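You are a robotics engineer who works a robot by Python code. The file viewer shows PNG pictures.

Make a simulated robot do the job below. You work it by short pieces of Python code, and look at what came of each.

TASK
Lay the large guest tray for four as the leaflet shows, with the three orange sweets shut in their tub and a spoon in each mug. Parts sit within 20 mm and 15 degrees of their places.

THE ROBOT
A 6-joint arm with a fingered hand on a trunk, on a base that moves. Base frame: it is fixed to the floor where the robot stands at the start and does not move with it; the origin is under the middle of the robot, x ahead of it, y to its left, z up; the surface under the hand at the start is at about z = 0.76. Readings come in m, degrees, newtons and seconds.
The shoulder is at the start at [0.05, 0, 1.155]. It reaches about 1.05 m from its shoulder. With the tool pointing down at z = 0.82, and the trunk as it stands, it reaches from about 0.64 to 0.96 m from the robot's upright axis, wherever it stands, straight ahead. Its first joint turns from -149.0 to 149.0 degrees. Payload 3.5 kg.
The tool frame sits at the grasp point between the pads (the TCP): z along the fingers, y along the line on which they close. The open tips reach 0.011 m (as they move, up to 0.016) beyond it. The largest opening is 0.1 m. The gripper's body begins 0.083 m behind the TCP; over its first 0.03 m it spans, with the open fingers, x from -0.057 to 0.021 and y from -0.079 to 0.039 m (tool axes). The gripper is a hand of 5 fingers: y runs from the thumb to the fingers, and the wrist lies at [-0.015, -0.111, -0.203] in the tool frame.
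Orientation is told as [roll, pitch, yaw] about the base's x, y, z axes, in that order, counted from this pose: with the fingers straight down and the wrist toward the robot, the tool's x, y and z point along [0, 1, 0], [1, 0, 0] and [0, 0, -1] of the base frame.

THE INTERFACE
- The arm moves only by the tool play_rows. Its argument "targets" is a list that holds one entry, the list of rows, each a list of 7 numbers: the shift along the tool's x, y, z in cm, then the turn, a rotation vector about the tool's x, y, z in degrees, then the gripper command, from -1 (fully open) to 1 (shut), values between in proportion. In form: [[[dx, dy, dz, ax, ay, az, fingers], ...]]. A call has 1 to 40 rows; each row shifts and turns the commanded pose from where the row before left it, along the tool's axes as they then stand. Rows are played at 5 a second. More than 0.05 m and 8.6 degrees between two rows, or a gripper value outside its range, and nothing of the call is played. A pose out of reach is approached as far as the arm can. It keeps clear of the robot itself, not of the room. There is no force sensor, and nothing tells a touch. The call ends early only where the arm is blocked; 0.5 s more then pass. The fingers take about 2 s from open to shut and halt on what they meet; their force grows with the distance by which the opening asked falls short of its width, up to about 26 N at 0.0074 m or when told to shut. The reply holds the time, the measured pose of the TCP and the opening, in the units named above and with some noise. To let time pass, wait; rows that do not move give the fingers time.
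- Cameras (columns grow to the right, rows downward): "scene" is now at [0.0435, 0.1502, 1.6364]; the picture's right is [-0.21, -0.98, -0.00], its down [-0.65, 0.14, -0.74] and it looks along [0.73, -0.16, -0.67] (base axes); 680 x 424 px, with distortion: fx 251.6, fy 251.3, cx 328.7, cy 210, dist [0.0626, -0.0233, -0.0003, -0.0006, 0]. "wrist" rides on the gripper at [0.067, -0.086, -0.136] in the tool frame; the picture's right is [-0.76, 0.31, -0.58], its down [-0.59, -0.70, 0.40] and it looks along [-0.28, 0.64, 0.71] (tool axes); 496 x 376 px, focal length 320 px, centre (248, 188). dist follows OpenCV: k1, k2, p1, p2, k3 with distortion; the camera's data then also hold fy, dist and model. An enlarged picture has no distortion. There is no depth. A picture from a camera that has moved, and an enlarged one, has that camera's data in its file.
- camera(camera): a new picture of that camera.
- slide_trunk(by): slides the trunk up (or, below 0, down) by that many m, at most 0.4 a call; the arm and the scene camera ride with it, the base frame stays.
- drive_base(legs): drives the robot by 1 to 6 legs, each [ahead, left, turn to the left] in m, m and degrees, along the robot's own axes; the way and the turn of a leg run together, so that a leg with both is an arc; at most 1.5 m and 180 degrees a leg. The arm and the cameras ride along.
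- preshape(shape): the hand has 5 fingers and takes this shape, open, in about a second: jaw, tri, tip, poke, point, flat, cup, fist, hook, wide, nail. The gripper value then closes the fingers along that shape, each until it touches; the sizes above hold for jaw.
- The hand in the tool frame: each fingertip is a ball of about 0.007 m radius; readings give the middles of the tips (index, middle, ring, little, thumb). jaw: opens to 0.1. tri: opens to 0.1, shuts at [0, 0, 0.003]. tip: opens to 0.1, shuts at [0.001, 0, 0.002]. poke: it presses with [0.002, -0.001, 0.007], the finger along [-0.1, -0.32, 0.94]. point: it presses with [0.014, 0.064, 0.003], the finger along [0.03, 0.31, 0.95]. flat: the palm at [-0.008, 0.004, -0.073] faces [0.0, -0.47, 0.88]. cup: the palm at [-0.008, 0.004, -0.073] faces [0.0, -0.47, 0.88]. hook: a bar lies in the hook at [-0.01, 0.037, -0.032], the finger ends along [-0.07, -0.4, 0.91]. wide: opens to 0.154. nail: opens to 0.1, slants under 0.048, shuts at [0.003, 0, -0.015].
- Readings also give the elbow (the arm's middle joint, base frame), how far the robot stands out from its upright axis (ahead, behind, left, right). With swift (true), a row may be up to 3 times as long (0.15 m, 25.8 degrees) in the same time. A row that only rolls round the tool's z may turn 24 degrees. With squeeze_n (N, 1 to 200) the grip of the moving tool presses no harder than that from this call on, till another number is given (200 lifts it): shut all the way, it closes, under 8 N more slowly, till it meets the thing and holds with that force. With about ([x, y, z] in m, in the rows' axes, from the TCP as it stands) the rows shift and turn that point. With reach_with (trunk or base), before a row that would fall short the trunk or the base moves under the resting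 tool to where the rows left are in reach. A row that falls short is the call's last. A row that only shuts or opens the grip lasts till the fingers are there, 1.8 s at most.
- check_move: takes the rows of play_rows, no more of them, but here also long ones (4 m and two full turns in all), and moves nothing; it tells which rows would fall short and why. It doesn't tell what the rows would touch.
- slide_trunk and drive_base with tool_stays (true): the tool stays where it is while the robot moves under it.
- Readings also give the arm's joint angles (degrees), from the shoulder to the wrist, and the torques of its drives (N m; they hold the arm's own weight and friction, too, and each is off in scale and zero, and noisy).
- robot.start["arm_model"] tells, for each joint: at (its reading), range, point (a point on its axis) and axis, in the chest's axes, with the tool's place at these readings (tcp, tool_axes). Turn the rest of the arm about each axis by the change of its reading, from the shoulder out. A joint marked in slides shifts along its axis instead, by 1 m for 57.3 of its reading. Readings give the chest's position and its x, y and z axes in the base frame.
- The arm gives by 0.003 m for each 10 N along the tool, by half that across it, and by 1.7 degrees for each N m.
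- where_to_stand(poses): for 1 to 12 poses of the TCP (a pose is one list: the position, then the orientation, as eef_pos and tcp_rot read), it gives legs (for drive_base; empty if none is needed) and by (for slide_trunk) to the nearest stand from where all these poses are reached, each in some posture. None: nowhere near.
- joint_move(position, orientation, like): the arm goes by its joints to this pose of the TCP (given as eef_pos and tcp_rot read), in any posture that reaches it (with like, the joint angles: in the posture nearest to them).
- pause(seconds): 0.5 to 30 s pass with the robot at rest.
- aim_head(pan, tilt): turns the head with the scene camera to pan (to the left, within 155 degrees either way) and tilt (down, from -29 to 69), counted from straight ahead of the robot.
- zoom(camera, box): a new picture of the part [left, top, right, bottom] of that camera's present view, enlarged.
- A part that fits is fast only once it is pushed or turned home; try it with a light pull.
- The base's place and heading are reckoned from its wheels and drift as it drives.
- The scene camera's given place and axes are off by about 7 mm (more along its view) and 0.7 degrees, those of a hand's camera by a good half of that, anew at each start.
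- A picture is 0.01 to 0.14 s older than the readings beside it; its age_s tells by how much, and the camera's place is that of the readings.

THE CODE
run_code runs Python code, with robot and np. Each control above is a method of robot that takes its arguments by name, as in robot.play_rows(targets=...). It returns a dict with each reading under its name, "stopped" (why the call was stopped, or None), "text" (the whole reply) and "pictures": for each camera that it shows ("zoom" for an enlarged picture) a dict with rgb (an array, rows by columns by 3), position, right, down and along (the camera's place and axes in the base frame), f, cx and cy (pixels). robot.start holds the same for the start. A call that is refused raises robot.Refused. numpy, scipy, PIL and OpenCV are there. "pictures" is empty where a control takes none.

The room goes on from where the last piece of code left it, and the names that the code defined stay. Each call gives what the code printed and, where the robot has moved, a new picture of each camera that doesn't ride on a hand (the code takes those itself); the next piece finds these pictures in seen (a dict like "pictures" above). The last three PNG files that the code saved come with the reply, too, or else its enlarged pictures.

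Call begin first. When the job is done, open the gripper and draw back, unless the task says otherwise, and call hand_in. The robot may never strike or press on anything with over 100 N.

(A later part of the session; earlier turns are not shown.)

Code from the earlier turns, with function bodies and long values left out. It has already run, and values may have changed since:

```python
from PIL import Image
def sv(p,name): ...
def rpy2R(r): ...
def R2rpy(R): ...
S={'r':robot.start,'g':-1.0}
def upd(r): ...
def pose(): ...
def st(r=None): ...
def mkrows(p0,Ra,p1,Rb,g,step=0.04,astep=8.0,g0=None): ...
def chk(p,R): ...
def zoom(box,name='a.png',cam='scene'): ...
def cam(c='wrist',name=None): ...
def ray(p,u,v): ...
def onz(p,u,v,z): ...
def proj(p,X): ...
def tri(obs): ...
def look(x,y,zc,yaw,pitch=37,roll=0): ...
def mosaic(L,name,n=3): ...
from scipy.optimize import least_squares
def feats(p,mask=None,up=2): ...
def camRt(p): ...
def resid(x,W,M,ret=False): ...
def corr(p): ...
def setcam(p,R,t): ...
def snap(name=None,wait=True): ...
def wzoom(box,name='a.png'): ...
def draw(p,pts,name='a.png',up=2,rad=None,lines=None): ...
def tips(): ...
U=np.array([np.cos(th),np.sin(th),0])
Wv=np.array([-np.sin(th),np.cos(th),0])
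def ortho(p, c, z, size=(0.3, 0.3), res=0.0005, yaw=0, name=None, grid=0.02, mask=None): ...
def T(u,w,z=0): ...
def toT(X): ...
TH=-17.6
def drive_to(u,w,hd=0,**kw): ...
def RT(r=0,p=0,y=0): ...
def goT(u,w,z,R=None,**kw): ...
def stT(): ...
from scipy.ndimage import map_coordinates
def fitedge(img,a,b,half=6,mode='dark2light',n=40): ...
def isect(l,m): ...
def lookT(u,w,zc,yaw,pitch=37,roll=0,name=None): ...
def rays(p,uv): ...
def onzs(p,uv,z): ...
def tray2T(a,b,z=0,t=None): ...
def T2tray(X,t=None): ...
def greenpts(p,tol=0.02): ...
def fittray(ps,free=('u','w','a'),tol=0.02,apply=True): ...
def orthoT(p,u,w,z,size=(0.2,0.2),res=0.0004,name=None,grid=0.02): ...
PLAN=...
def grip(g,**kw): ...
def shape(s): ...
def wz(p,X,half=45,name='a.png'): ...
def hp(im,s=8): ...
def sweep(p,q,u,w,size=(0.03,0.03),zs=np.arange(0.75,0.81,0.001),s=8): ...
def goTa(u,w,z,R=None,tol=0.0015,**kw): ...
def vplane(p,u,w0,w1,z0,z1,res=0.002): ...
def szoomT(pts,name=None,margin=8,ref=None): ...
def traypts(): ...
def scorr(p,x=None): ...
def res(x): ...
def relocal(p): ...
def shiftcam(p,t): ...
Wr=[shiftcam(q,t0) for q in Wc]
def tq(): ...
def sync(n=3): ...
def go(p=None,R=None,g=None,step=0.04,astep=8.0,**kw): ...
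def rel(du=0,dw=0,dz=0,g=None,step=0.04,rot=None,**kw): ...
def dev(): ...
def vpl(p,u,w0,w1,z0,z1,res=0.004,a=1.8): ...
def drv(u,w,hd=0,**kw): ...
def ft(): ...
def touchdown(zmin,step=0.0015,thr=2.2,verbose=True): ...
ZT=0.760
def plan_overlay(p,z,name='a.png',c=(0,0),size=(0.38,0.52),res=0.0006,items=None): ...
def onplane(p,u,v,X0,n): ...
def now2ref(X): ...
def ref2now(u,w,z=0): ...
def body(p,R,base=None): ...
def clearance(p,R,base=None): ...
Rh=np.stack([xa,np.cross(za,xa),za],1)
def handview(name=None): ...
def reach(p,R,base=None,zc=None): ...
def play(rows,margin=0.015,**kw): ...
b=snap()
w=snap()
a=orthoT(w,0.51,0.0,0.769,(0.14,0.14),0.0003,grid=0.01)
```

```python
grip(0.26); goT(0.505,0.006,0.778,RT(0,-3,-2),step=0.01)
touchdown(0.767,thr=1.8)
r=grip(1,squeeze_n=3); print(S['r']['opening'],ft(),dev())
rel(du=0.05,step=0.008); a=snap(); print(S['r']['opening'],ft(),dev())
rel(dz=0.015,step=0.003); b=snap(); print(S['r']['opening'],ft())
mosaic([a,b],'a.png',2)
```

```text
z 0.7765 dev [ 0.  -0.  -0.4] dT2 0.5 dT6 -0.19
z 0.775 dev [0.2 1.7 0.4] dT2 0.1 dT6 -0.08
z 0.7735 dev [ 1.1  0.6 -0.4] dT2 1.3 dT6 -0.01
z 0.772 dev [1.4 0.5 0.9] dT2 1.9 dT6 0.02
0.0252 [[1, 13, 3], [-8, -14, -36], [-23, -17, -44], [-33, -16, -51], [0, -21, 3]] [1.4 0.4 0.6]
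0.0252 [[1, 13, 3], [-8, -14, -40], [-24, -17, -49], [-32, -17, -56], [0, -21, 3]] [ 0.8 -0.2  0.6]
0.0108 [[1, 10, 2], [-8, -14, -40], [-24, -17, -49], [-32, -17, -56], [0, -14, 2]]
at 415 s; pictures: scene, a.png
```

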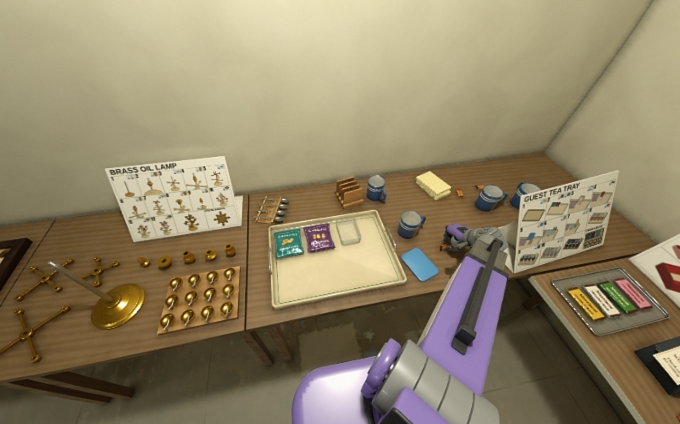

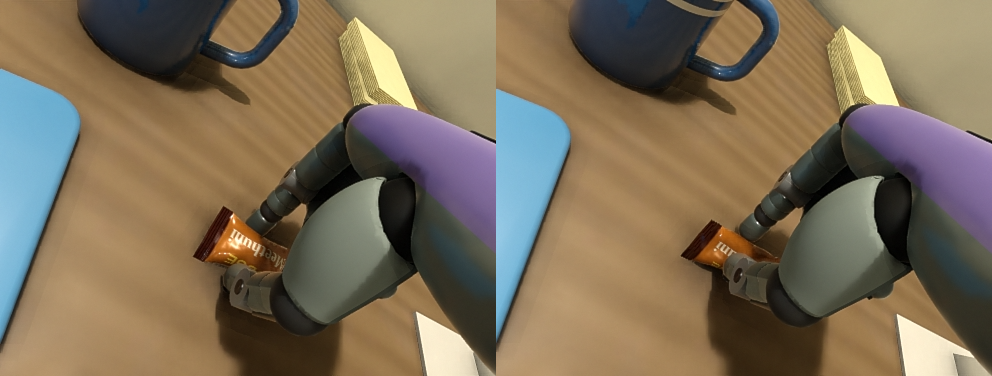

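```python
upd(robot.pause(seconds=1.5)); print(S['r']['opening'],ft())
w=snap(); wzoom([160,190,310,303],'a.png')
p=toT(pose()[0]); zz=scorr(szoomT([p+[0.05,0.05,0.04],p+[-0.05,-0.05,-0.04],p+[0.05,-0.05,0.04],p+[-0.05,0.05,-0.04]],'b.png'))
```

```text
0.0062 [[2, 8, 3], [-8, -14, -40], [-24, -17, -49], [-32, -17, -56], [0, -15, 4]]
at 417 s; pictures: scene, a.png, b.png
```

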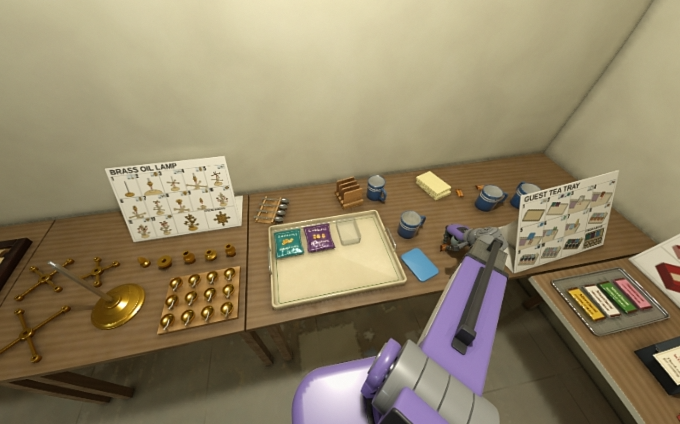

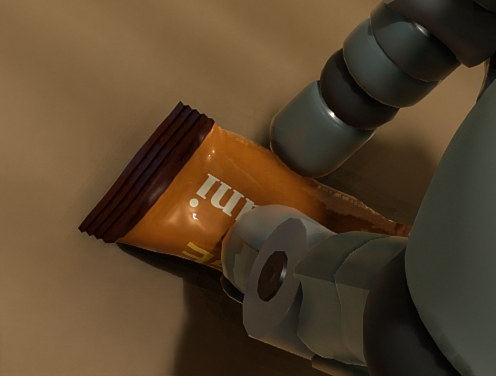

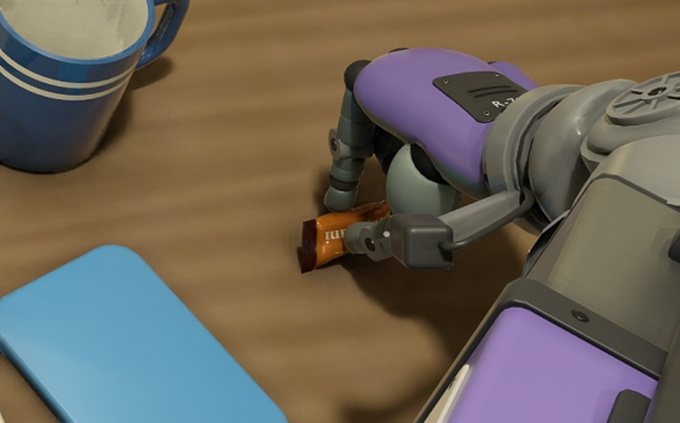

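```python
rel(dz=-0.008,step=0.003); grip(0.1,squeeze_n=200); rel(dz=0.06,step=0.015)
shape('nail'); grip(0.22); goT(0.55,0.005,0.83,RT(0,0,0)); print(S['r']['opening'],ft())
w=snap('b.png'); orthoT(w,0.55,0.0,0.767,(0.14,0.14),0.0003,name='a.png',grid=0.01);
```

```text
0.0385 [[2, 26, -15], [-8, -10, -32], [-23, -17, -40], [-33, -16, -48], [2, -27, -14]]
at 429 s; pictures: scene, b.png, a.png
```

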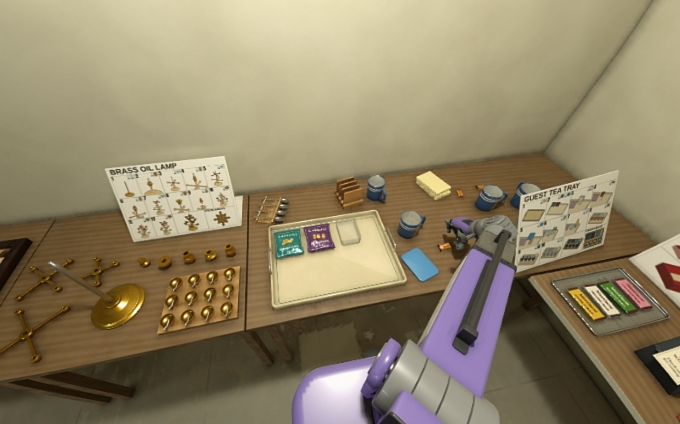

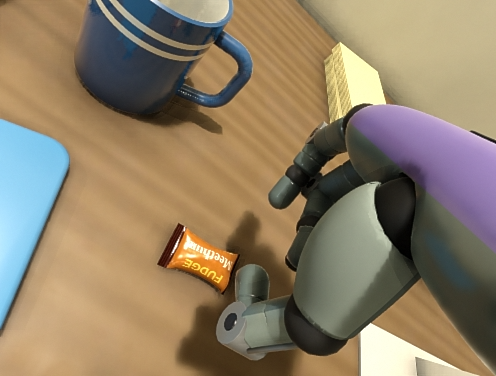

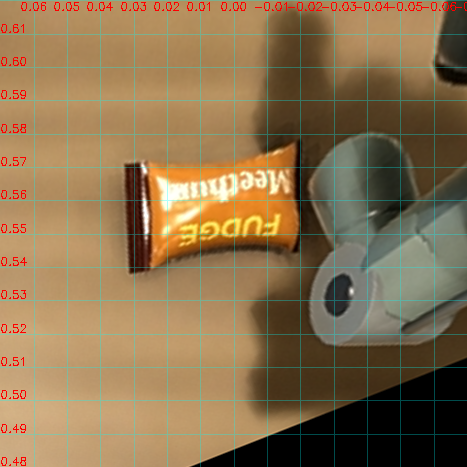

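```python
def nailpick(u,w,yaw,zs=ZT):
    R=RT(0,0,yaw); P=T(u,w,0)-R@np.array([0.002,0,0]); p=toT(P)
    goT(p[0],p[1],zs+0.025,R,step=0.015); goT(p[0],p[1],zs+0.0,step=0.008); print(dev())
    touchdown(zs-0.012,thr=1.5)
    r=grip(1,squeeze_n=5); a=snap(); print(S['r']['opening'],ft(),dev())
    rel(dz=0.032,step=0.008); b=snap(); print(S['r']['opening'],ft())
    mosaic([a,b],'a.png',2); return b
b=nailpick(0.558,0.004,7)
```

```text
[ 1.7 -0.8 -1.2]
z 0.7585 dev [0.5 0.4 0.5] dT2 -0.6 dT6 -0.08
z 0.757 dev [ 2.3 -0.3 -0.7] dT2 0.3 dT6 0.06
z 0.7555 dev [ 0.8  0.1 -0.4] dT2 0.0 dT6 0.01
z 0.754 dev [ 1.1 -0.2  1.1] dT2 1.3 dT6 0.09
z 0.7525 dev [ 2.1 -0.9  2. ] dT2 3.4 dT6 0.52
0.0241 [[3, 18, -15], [-9, -12, -33], [-23, -17, -40], [-33, -16, -48], [2, -21, -16]] [1.9 0.9 1. ]
0.0206 [[3, 17, -15], [-8, -15, -46], [-23, -19, -52], [-33, -16, -59], [3, -18, -13]]
at 437 s; pictures: scene, a.png
```

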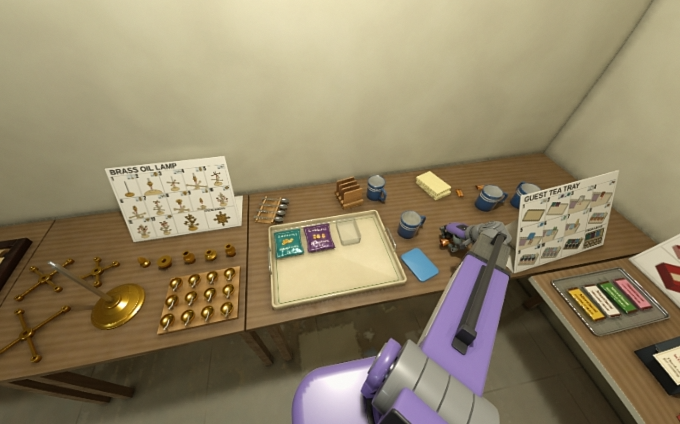

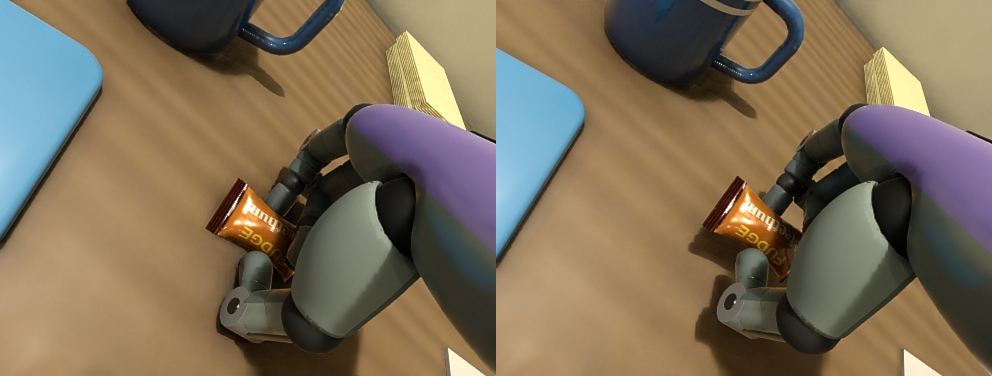

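```python
upd(robot.pause(seconds=2)); a=snap(); print(S['r']['opening'],ft())
rel(dz=0.10,step=0.012); print(S['r']['opening'])
tg=tray2T(*PLAN['tub'])
goT(0.69,0.20,0.89,RT(0,0,0),step=0.02); goT(tg[0]+0.01,tg[1],0.87,RT(0,0,-3),step=0.02); print(S['r']['opening'],ft())
goT(tg[0]+0.005,tg[1],0.825,step=0.01)
b=snap(); mosaic([a,b],'a.png',2); stT()
plan_overlay(b,0.81,'b.png',c=PLAN['tub'],size=(0.2,0.2),res=0.0004,items=['tub']);
```

```text
0.0206 [[3, 17, -15], [-8, -15, -46], [-23, -19, -52], [-33, -16, -59], [3, -18, -13]]
0.0206
0.0207 [[3, 19, -14], [-8, -15, -46], [-23, -19, -52], [-32, -17, -61], [4, -19, -15]]
T [0.687  0.3737 0.8257] rpy [ 0.1 -0.2 -2.7] open 0.0201 J [4.9, 75.6, 0.0, 1.5, 2.2, -38.5, -3.3] stop None t 449.4
at 449 s; pictures: scene, a.png, b.png
```

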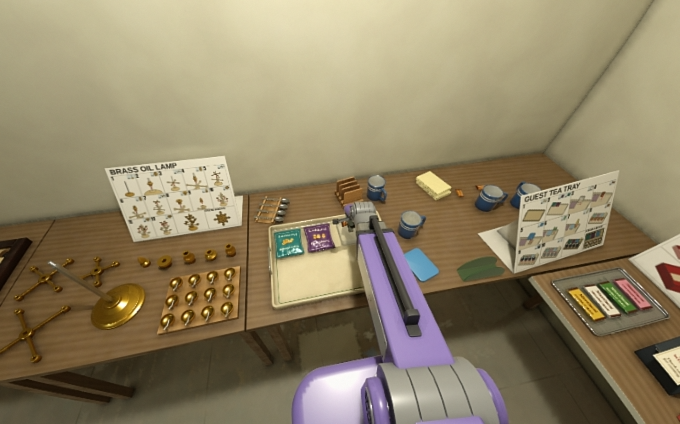

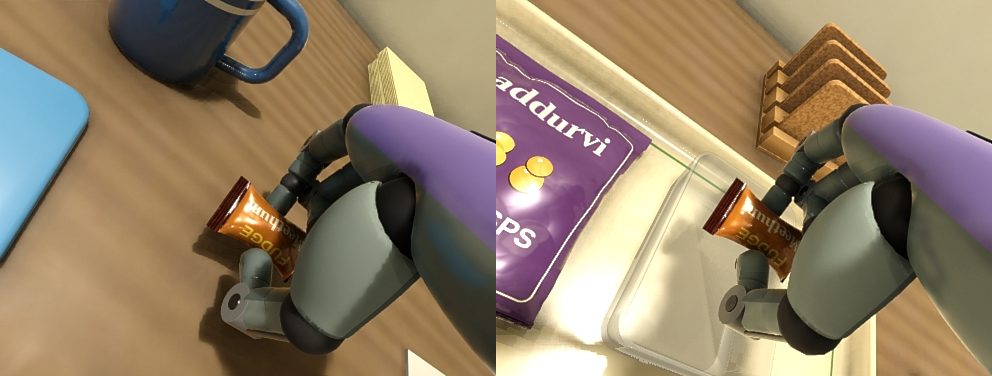

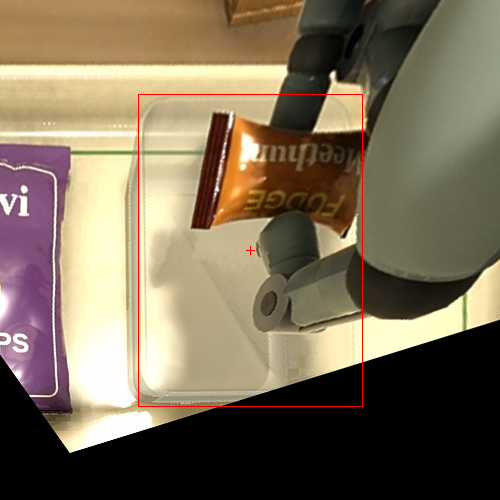

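```python
def intub(yaw,du=0.004,dw=0.0,z=0.783):
    tg=tray2T(*PLAN['tub'])
    goT(tg[0]+du,tg[1]+dw,0.81,RT(0,0,yaw),step=0.008); print(dev())
    if touchdown(z,step=0.004,thr=1.6): rel(dz=0.004)
    grip(0.3,squeeze_n=200); print(S['r']['opening'],ft())
    a=snap(); grip(0.45); rel(dz=0.07,step=0.01); b=snap(); mosaic([a,b],'a.png',2)
    plan_overlay(b,0.775,'b.png',c=PLAN['tub'],size=(0.2,0.2),res=0.0004,items=['tub'])
intub(4)
```

```text
[ 1.2 -0.2  1.2]
z 0.806 dev [0.5 0.4 1.5] dT2 -0.8 dT6 0.05
z 0.802 dev [-1.8 -0.1  1.2] dT2 0.2 dT6 -0.08
z 0.798 dev [-1.1  0.8 -0.2] dT2 -0.8 dT6 -0.09
z 0.794 dev [ 0.7  0.9 -0. ] dT2 0.2 dT6 -0.19
z 0.79 dev [1.2 0.4 1.1] dT2 -0.3 dT6 0.0
z 0.786 dev [ 0.8 -0.8  0.5] dT2 -0.0 dT6 -0.16
0.0353 [[2, 25, -14], [-9, -12, -33], [-24, -17, -43], [-34, -17, -50], [2, -26, -13]]
at 460 s; pictures: scene, a.png, b.png
```

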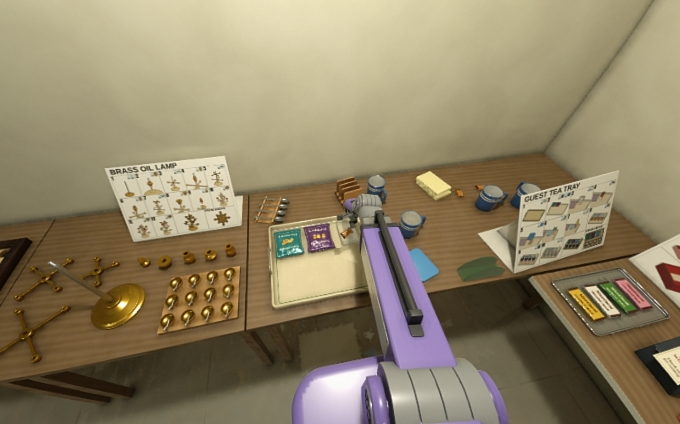

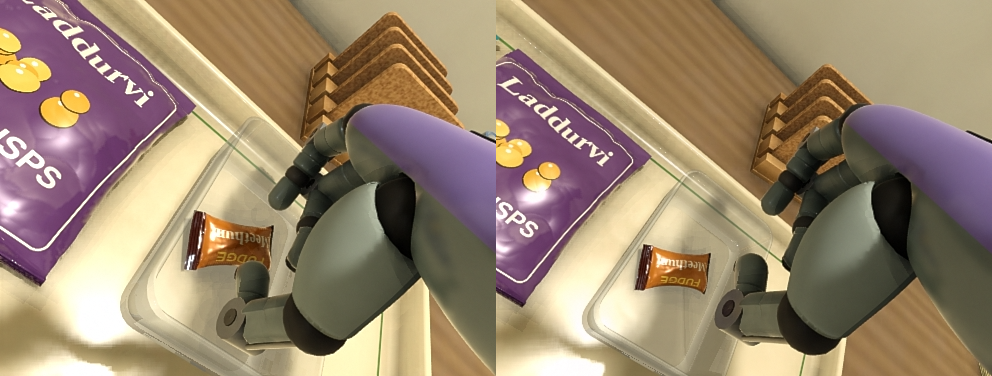

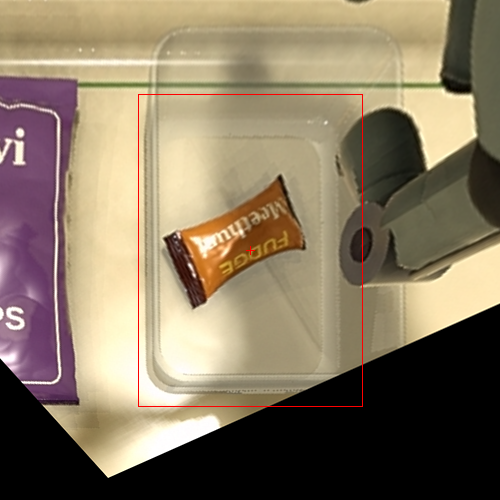

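```python
rel(dz=0.06); shape('point'); print(ft())
goT(0.77,0.47,1.10,RT(0,0,0)); go(T(0.76,0.62,1.15),Rh)
a=handview(); Image.fromarray(a).save('a.png')
goT(0.77,0.47,1.10,RT(0,0,0))
```

```text
[[14, 64, -5], [-10, -18, -38], [-23, -20, -44], [-38, -18, -46], [27, 38, -21]]
at 471 s; pictures: scene, a.png
```

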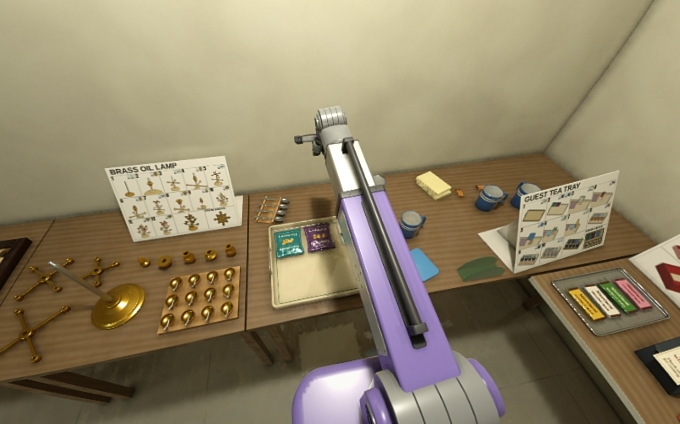

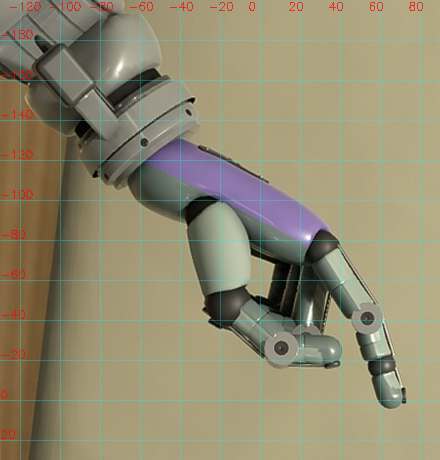

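```python
def tipgo(X,R,i=0,**kw):
    # move so that fingertip i's centre is at X (table frame)
    f=S.get('tipoff'); f=np.array(S['r']['fingertips'][i]) if f is None else f
    return go(T(*X)-R@f,R,**kw)
S['tipoff']=np.array([0.014,0.064,-0.005])
def tubpt(a,b,z): return tray2T(PLAN['tub'][0]+a,PLAN['tub'][1]+b,z)
Rp=RT(0,37,1.5); sync(2)
tipgo(tubpt(-0.027,0.002,0.86),Rp); tipgo(tubpt(-0.027,0.002,0.82),Rp,step=0.015)
w=snap(); draw(w,[T(*tubpt(-0.027,0.002,0.776))],'a.png'); print(dev(),tq())
tipgo(tubpt(-0.027,0.002,0.785),Rp,step=0.008); print(dev(),tq())
z0=S['c'][0][2]
if touchdown(z0-0.014,thr=1.3): rel(dz=0.0025)
print(toT(tips()[0]))
w=snap('b.png')
```

```text
[-2.6  1.   0.6] [-1.96, 12.24, -1.19, -5.79, -0.2, 0.12, -0.1]
[-4.2  0.5  0.9] [-1.46, 12.04, -1.59, -6.6, -0.2, 0.3, -0.12]
z 0.818 dev [-3.1 -0.3  1.3] dT2 -0.2 dT6 0.13
z 0.8165 dev [-1.1  0.6  0.4] dT2 -0.4 dT6 0.12
z 0.815 dev [-3.1  0.1  0.7] dT2 0.1 dT6 0.09
z 0.8135 dev [-2.8  1.   0.5] dT2 -0.0 dT6 -0.05
z 0.812 dev [-2.7  0.6  0.8] dT2 -0.9 dT6 0.03
z 0.8105 dev [-2.6  0.2  1.1] dT2 1.7 dT6 0.02
[0.6504 0.3766 0.7787]
at 481 s; pictures: scene, a.png, b.png
```

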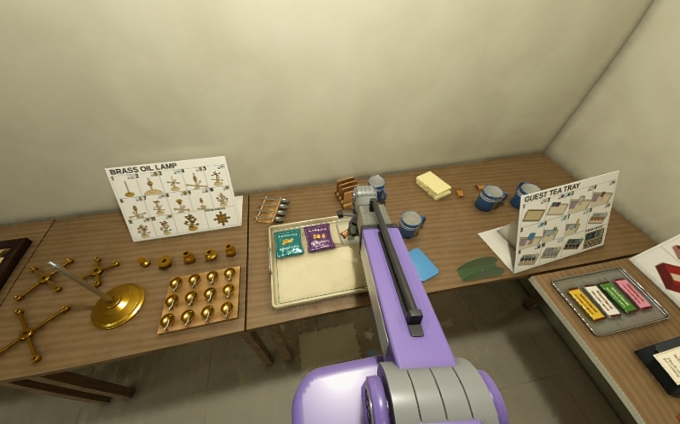

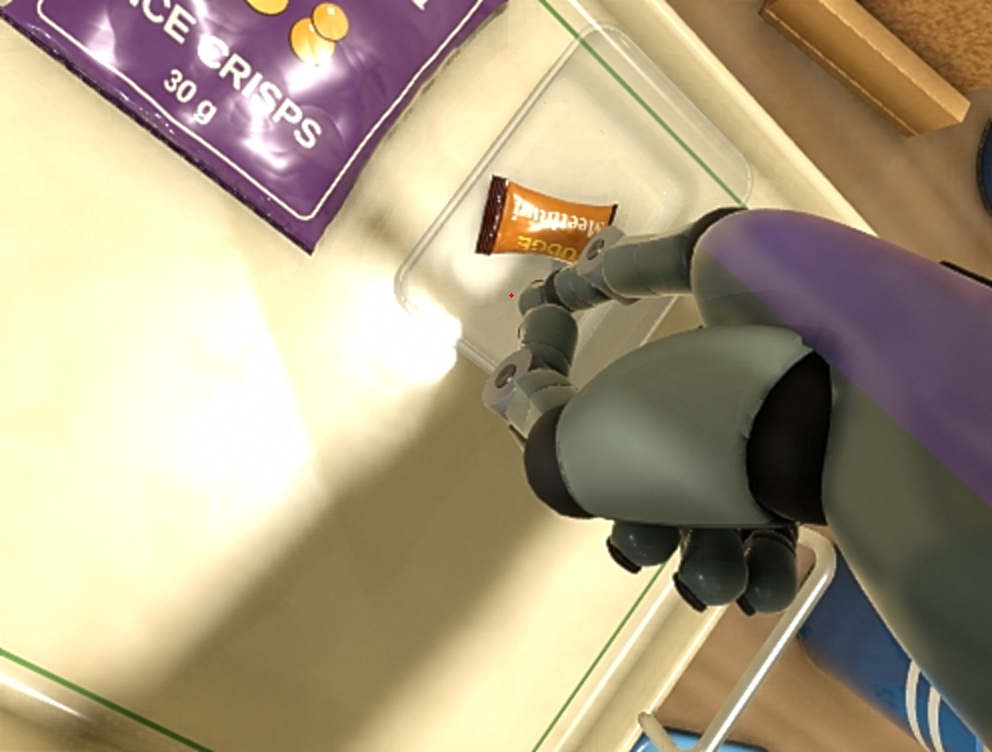

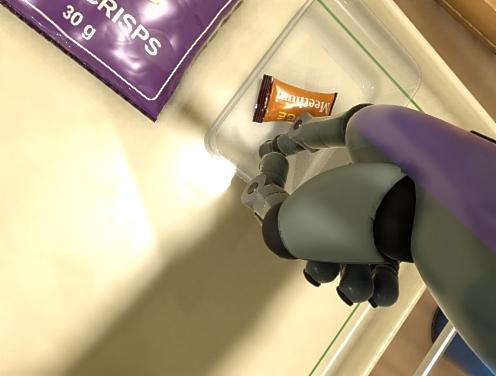

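```python
rel(dz=-0.0012); rel(du=0.042,dw=0.001,step=0.005); print(toT(tips()[0]),tq()); a=snap()
rel(du=-0.008); rel(dz=0.07,step=0.012); b=snap()
mosaic([plan_overlay(a,0.776,None,c=PLAN['tub'],size=(0.2,0.2),res=0.0004,items=['tub']),plan_overlay(b,0.776,None,c=PLAN['tub'],size=(0.2,0.2),res=0.0004,items=['tub']),plan_overlay(b,0.81,None,c=PLAN['tub'],size=(0.2,0.2),res=0.0004,items=['tub'])],'a.png')
```

```text
[0.6909 0.3774 0.7772] [-1.42, 13.17, -0.9, -7.04, -0.21, 0.19, -0.08]
at 487 s; pictures: scene, a.png
```

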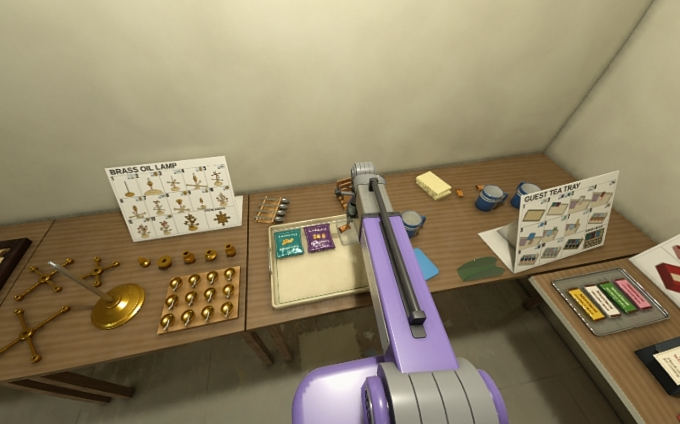

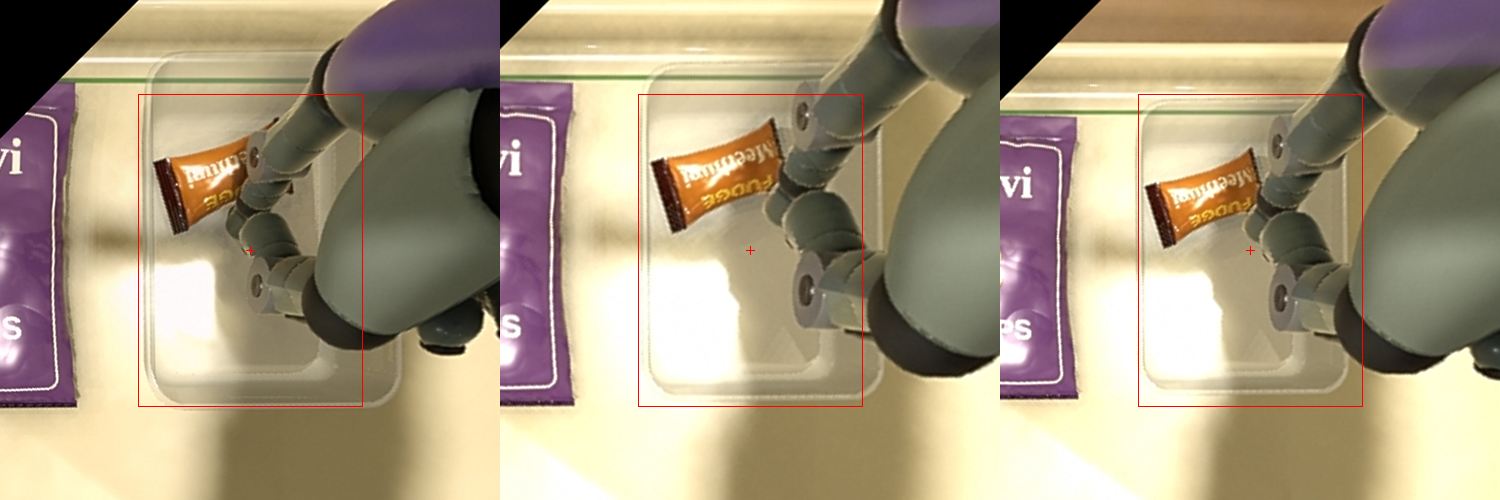

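```python
Rp=RT(0,37,40)
def nudge(a0,b0,a1,b1,R,z=0.7772):
    tipgo(tubpt(a0,b0,0.83),R,step=0.02); rel(); e=toT(tips()[0])-tubpt(a0,b0,0.83); print('err',e)
    tipgo(tubpt(a0,b0,z+0.008)-e,R,step=0.008); tipgo(tubpt(a0,b0,z)-e,R,step=0.004); print(toT(tips()[0]),tq()[1])
    tipgo(tubpt(a1,b1,z)-e,R,step=0.004); print(T2tray(toT(tips()[0]))-PLAN['tub'],tq()[1])
    d=np.array([a0-a1,b0-b1]);d=d/np.linalg.norm(d)*0.006
    tipgo(tubpt(a1+d[0],b1+d[1],z+0.002)-e,R); rel(dz=0.07,step=0.012)
def tubview():
    b=snap(); mosaic([plan_overlay(b,z,None,c=PLAN['tub'],size=(0.2,0.2),res=0.0004,items=['tub']) for z in(0.776,0.81)],'a.png',2)
nudge(-0.006,0.019,0.018,0.014,Rp)
goT(*tubpt(-0.01,-0.03,0.89),RT(0,30,0)); tubview()
```

```text
err [-0.0041 -0.0008  0.0012]
[0.6759 0.3929 0.7783] 11.51
[0.0183 0.0163] 12.31
at 497 s; pictures: scene, a.png
```

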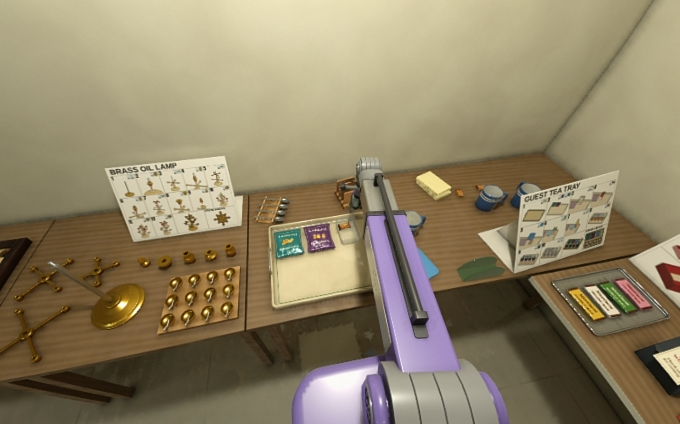

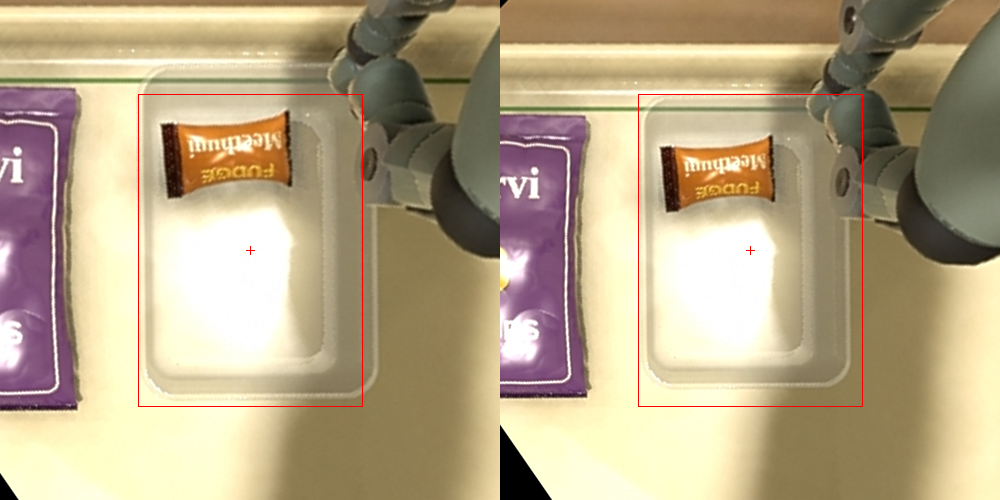

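```python
rel(dz=0.08)
mosaic([orthoT(Wr[0],0.78,-0.3,0.767,(0.3,0.44),0.0006),orthoT(Wr[1],0.82,-0.2,0.767,(0.3,0.44),0.0006),orthoT(Wr[0],0.78,-0.3,0.85,(0.3,0.44),0.0006),orthoT(Wr[2],0.86,-0.1,0.79,(0.3,0.44),0.0006)],'a.png',2)
s=scorr(cam('scene'))
for z in (0.95,1.025): print([toT(onz(s,*uv,z))-[*toT(np.array(S['r']['robot x, y, heading'][:2])),0] for uv in [(305,372),(365,361),(294,410)]])
```

```text
[array([0.1577, 0.1917, 0.95  ]), array([0.155 , 0.0505, 0.95  ]), array([0.0955, 0.2214, 0.95  ])]
[array([0.1446, 0.1875, 1.025 ]), array([0.1422, 0.0617, 1.025 ]), array([0.0892, 0.214 , 1.025 ])]
at 498 s; pictures: scene, a.png
```

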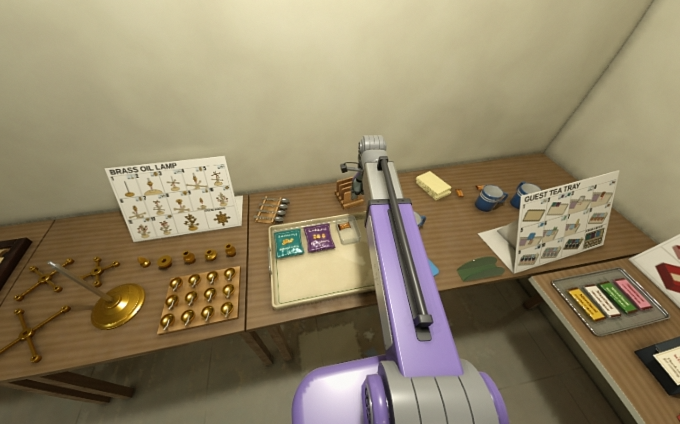

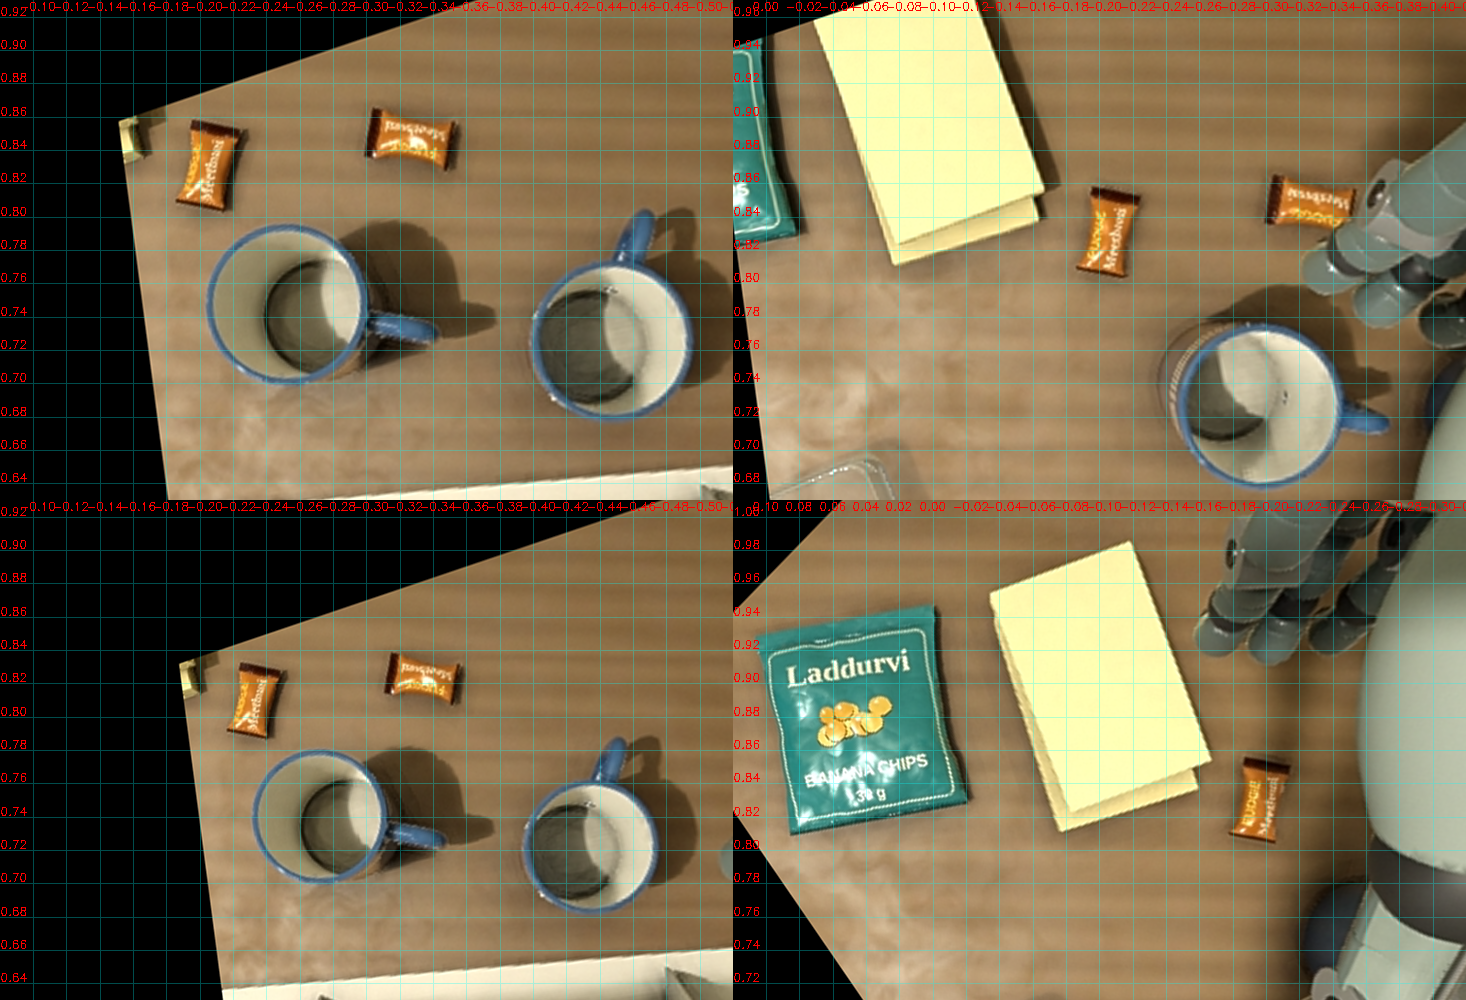

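```python
def evalp(u,w,z,R,bu,bw,zc=1.155,hd=0):
    b=[*T(bu,bw)[:2],TH+hd];old=S['r']['chest position'][2];S['r']['chest position'][2]=zc
    o=(reach(T(u,w,z),R,b),clearance(T(u,w,z),R,b));S['r']['chest position'][2]=old;return o
for bu,bw,zc in [(0.12,0.2,1.155),(0.18,0.22,1.155),(0.18,0.22,1.21),(0.2,0.28,1.155)]:
    print(bu,bw,zc)
    for n,a in dict(m3a=(0.74,-0.272,0.83,RT(0,0,-50)),m3b=(0.74,-0.272,0.83,RT(0,0,-145)),m3up=(0.74,-0.272,0.93,RT(0,0,-50)),B=(0.83,-0.205,0.771,RT(0,0,-100)),C=(0.847,-0.327,0.771,RT(0,0,-99)),m4=(0.722,-0.435,0.83,RT(0,0,-106)),m4b=(0.722,-0.435,0.83,RT(0,-30,-106)),tub=(0.686,0.374,0.785,RT(0,0,0))).items():
        print('  ',n,evalp(*a,bu,bw,zc))
```

```text
0.12 0.2 1.155
   m3a ((0.64, 42.9), (-0.01, 0.258))
   m3b ((0.773, 96.5), (0.045, 0.169))
   m3up ((0.629, 51.8), (0.063, 0.258))
   B ((0.749, 70.6), (0.104, 0.117))
   C ((0.817, 66.4), (0.034, 0.105))
   m4 ((0.783, 67.0), (-0.03, 0.225))
   m4b ((0.767, 65.4), (-0.014, 0.208))
   tub ((0.467, 36.0), (0.415, 0.281))
0.18 0.22 1.155
   m3a ((0.609, 41.7), (-0.004, 0.258))
   m3b ((0.735, 94.0), (0.06, 0.169))
   m3up ((0.598, 51.1), (0.066, 0.258))
   B ((0.705, 67.8), (0.116, 0.117))
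   C ((0.779, 63.7), (0.051, 0.105))
   m4 ((0.755, 64.3), (-0.024, 0.225))
   m4b ((0.734, 61.3), (-0.001, 0.208))
   tub ((0.408, 33.3), (0.415, 0.281))
0.18 0.22 1.21
   m3a ((0.623, 36.8), (0.0, 0.258))
   m3b ((0.746, 90.6), (0.066, 0.169))
   m3up ((0.602, 45.9), (0.073, 0.258))
   B ((0.721, 64.5), (0.117, 0.117))
   C ((0.793, 60.7), (0.054, 0.105))
   m4 ((0.766, 61.0), (-0.009, 0.225))
   m4b ((0.751, 60.1), (-0.002, 0.208))
   tub ((0.434, 27.3), (0.418, 0.281))
0.2 0.28 1.155
   m3a ((0.639, 42.0), (0.002, 0.258))
   m3b ((0.755, 91.6), (0.075, 0.169))
   m3up ((0.628, 51.0), (0.069, 0.258))
   B ((0.717, 64.9), (0.133, 0.117))
   C ((0.799, 61.4), (0.07, 0.105))
   m4 ((0.787, 62.3), (-0.017, 0.225))
   m4b ((0.759, 57.2), (0.015, 0.208))
   tub ((0.374, 28.4), (0.442, 0.281))
at 498 s; pictures: none, as the robot has not moved
```

```python
goT(0.66,0.40,1.0,RT(0,15,0)); shape('jaw')
drive_to(0.11,0.28); s=cam('scene','b.png')
drv(0.19,0.28)
def reloc(name=None):
    q=scorr(szoomT(traypts(),name)); fittray([q],tol=0.025); return q
goT(0.76,0.0,1.0,RT(0,15,-60)); upd(robot.aim_head(pan=-5,tilt=55))
q=reloc('a.png')
```

```text
base T [0.1094 0.2838] 0.6000000000000014 None
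base T [0.1954 0.2781] 0.0 None
{'u': 0.5981, 'w': 0.461, 'a': 1.7875, 'du': 0.1539, 'dw': 0.2191, 'z': 0.7681} far/near/left/right [ 362 1380  498  692] med 0.00071
at 508 s; pictures: scene, b.png, a.png
```

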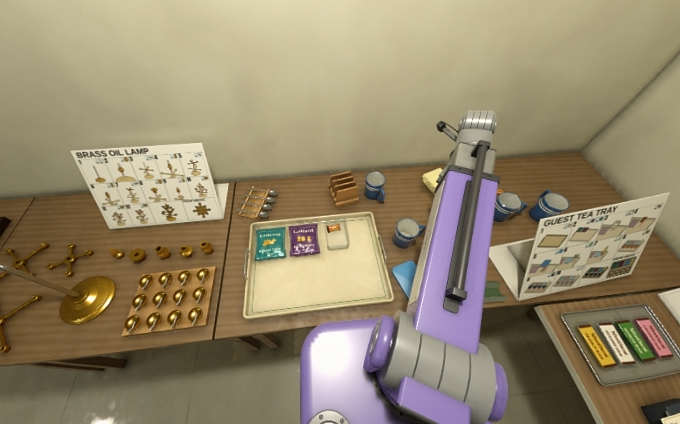

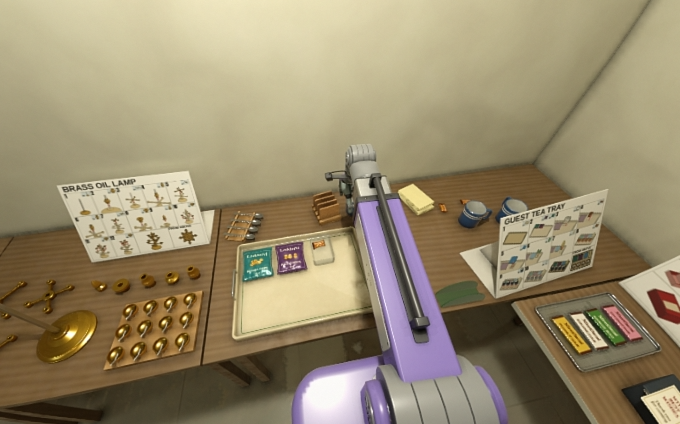

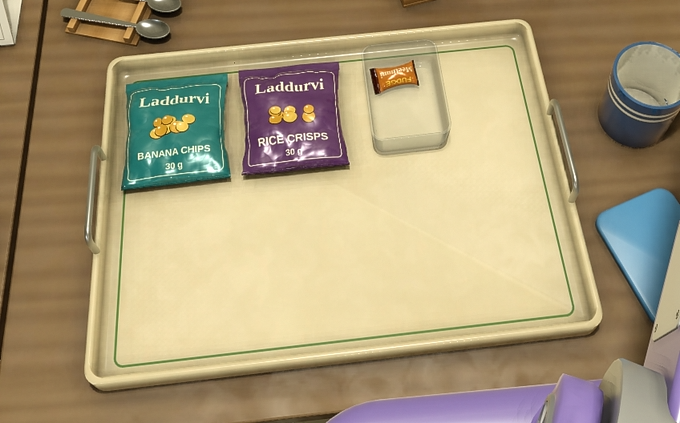

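```python
def rimpts(p,u,w,z,r=0.037,half=0.012):
    # white inside -> blue rim, searched along rays from the centre
    im=p['rgb'].astype(float);sc=(im[...,2]-im[...,0])/(im.sum(2)+40)
    out=[];rs=np.arange(r-half,r+half,0.0003)
    for a in np.radians(np.arange(0,360,4)):
        X=T(u,w,z)+np.outer(rs,U*np.cos(a)+Wv*np.sin(a));uv=proj(p,X)
        if uv.min()<1 or uv[:,0].max()>im.shape[1]-2 or uv[:,1].max()>im.shape[0]-2: continue
        v=map_coordinates(sc,[uv[:,1],uv[:,0]],order=1);k=np.nonzero(v>0.06)[0]
        if len(k) and k[0]>3 and v[:k[0]].min()<0.0:
            px=im[int(uv[max(k[0]-5,0),1]),int(uv[max(k[0]-5,0),0])]
            if px.mean()>50: out.append(uv[k[0]])
    return np.array(out)
def fitmug(ps,u,w,z=0.852,r=0.037,free='uw',half=0.014):
    for it,h in enumerate((half,0.007,0.005)):
        G=[rimpts(p,u,w,z,r,h) for p in ps]
        def unpack(x):
            d=dict(u=u,w=w,z=z,r=r);d.update(zip(free,x));return d
        def res(x):
            d=unpack(x);return np.concatenate([np.linalg.norm(toT(onzs(p,g,d['z']))[:,:2]-[d['u'],d['w']],axis=1)-d['r'] for p,g in zip(ps,G) if len(g)])
        s=least_squares(res,[dict(u=u,w=w,z=z,r=r)[k] for k in free],loss='cauchy',f_scale=0.002 if it==0 else 0.0007)
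        d=unpack(s.x);u,w,z,r=d['u'],d['w'],d['z'],d['r']
    print('mug',np.round([u,w,z,r],4),[len(g) for g in G],'med',round(float(np.median(abs(s.fun))),5))
    return u,w,z,r
def circ(u,w,z,r): return [T(u+r*np.cos(a),w+r*np.sin(a),z) for a in np.linspace(0,2*np.pi,40)]
goT(0.78,-0.18,1.0,RT(0,20,-90)); m1=snap()
goT(0.74,-0.27,0.93,RT(0,0,-145)); m2=snap(); stT(); print(clearance(*pose()))
mg=fitmug([m1,m2],0.74,-0.272,free='uwzr')
mosaic([draw(q,None,None,1,lines=[circ(*mg)]) for q in (m1,m2)],'b.png',2)
mosaic([orthoT(q,0.74,-0.28,mg[2]-0.012,(0.2,0.2)) for q in (m1,m2)],'a.png',2)
```

```text
T [ 0.7388 -0.2675  0.9277] rpy [  -0.2    0.  -144.9] open 0.099 J [39.4, 88.2, 0.0, 15.2, -35.8, -98.1, 103.7] stop None t 512.4
(0.075, 0.173)
mug [ 0.7414 -0.2685  0.8548  0.0376] [37, 74] med 0.00036
at 512 s; pictures: scene, b.png, a.png
```

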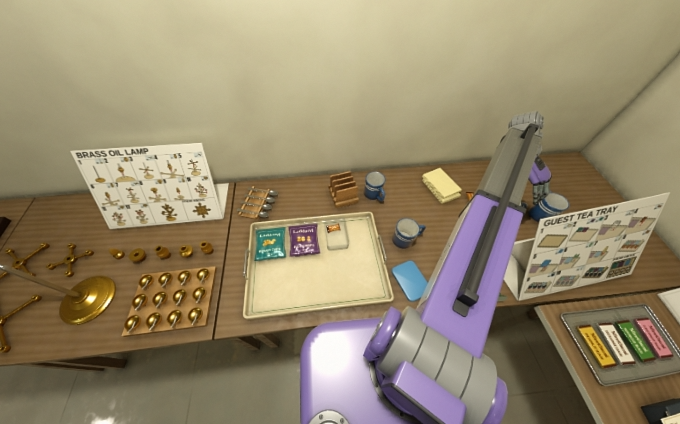

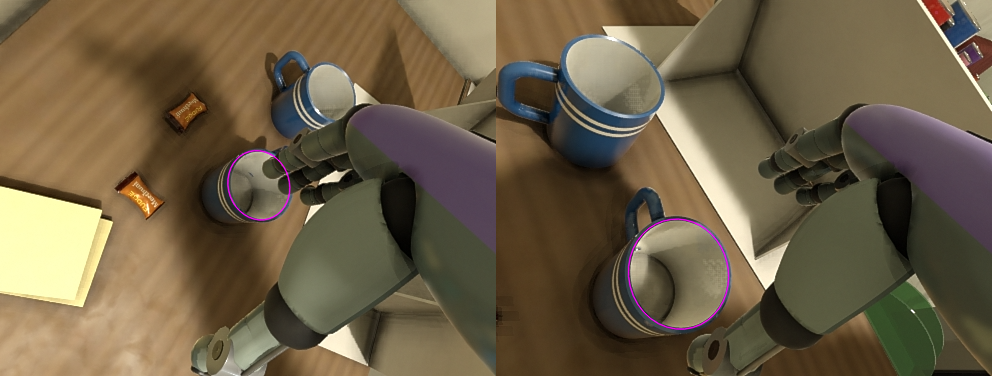

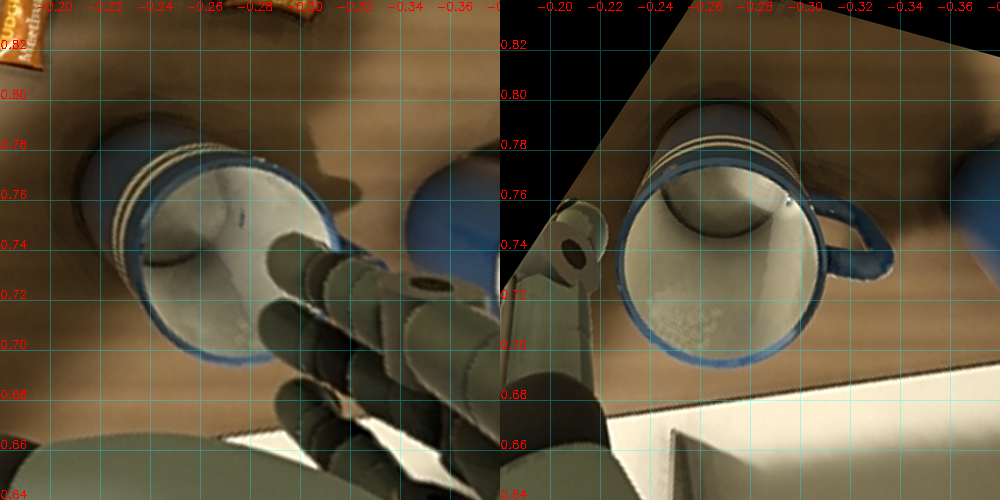

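```python
def settle(X,R,n=2,tol=0.0012):
    # closed-loop trim in free air, keeps the tracked command honest
    go(X,R)
    for i in range(n):
        P=[pose()[0]]
        for k in range(2): upd(robot.pause(seconds=0.5)); P.append(pose()[0])
        e=np.mean(P,0)-S['c'][0]
        if np.linalg.norm(e)<tol: break
        S['c']=(S['c'][0]+e,S['c'][1]); go(X,R)
def mugpick(u,w,yaw,z=0.833,sq=16):
    R=RT(0,0,yaw);X=T(u,w,0)+R@np.array([0.003,0,0])
    go(X+[0,0,0.90],R,g=-1,step=0.02); settle(X+[0,0,0.875],R)
    go(X+[0,0,0.85],step=0.008); print(dev(),tq()[1]); go(X+[0,0,z],step=0.006); print(dev(),tq()[1])
    grip(1,squeeze_n=sq); a=snap(); print(S['r']['opening'],ft(),dev(),tq()[1])
    rel(dz=0.02,step=0.004); b=snap(); print(S['r']['opening'],ft(),dev(),tq()[1]); mosaic([a,b],'a.png',2)
mugpick(0.7414,-0.2685,-145)
```

```text
[ 0.5  0.  -0.2] 17.04
[-0.5 -0.5 -1.1] 17.5
0.0699 [[6, 50, 1], [-11, 45, 4], [-27, 45, -1], [-43, 45, -17], [0, -43, 3]] [-0.3 -0.3 -1.2] 17.43
0.0766 [[6, 52, 2], [-12, 44, 4], [-27, 45, -1], [-43, 45, -17], [0, -42, 3]] [-0.4  0.4 -0.3] 19.26
at 523 s; pictures: scene, a.png
```

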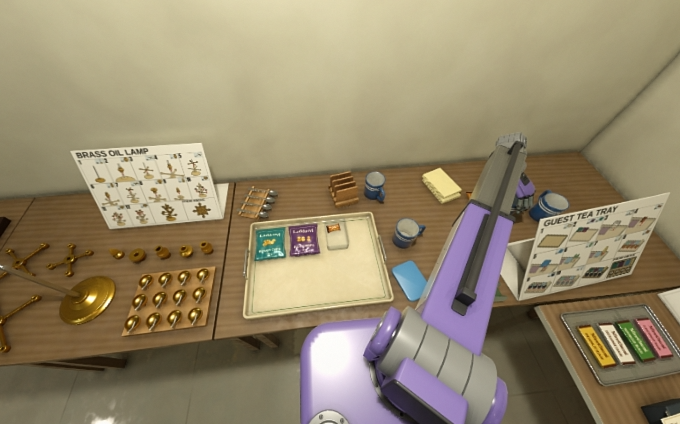

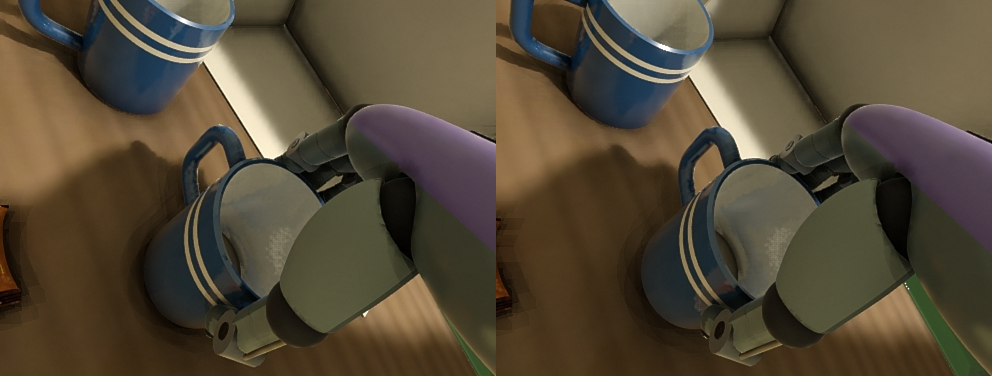

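```python
rel(dz=0.05,step=0.01); a=snap(); print(S['r']['opening'],ft())
rel(dw=0.06,du=0.02,dz=0.07,step=0.015)
goT(0.82,0.10,0.975,RT(0,0,-100),step=0.02,astep=5); goT(0.875,0.50,0.975,RT(0,0,-65),step=0.02,astep=5)
b=snap(); print(S['r']['opening'],ft()); mosaic([a,b],'a.png',2)
goT(0.875,0.50,0.85,step=0.012); goT(0.875,0.50,0.840,step=0.005)
touchdown(0.826,thr=3.0)
```

```text
0.0774 [[6, 52, 2], [-11, 43, 4], [-27, 45, -1], [-43, 45, -17], [0, -42, 3]]
0.0775 [[6, 53, 1], [-11, 43, 4], [-27, 45, -1], [-43, 45, -17], [0, -42, 3]]
z 0.8385 dev [-0.1 -0.2 -1.6] dT2 -0.3 dT6 -0.02
z 0.837 dev [-1.   0.9  0.7] dT2 -0.4 dT6 0.05
z 0.8355 dev [-1.2  1.8  0.7] dT2 -0.3 dT6 -0.05
z 0.834 dev [-2.8 -0.1  0.9] dT2 0.7 dT6 0.07
z 0.8325 dev [-1.7  1.1  0.2] dT2 2.4 dT6 0.34
z 0.831 dev [-1.7  1.1  1.4] dT2 5.4 dT6 0.42
at 545 s; pictures: scene, a.png
```

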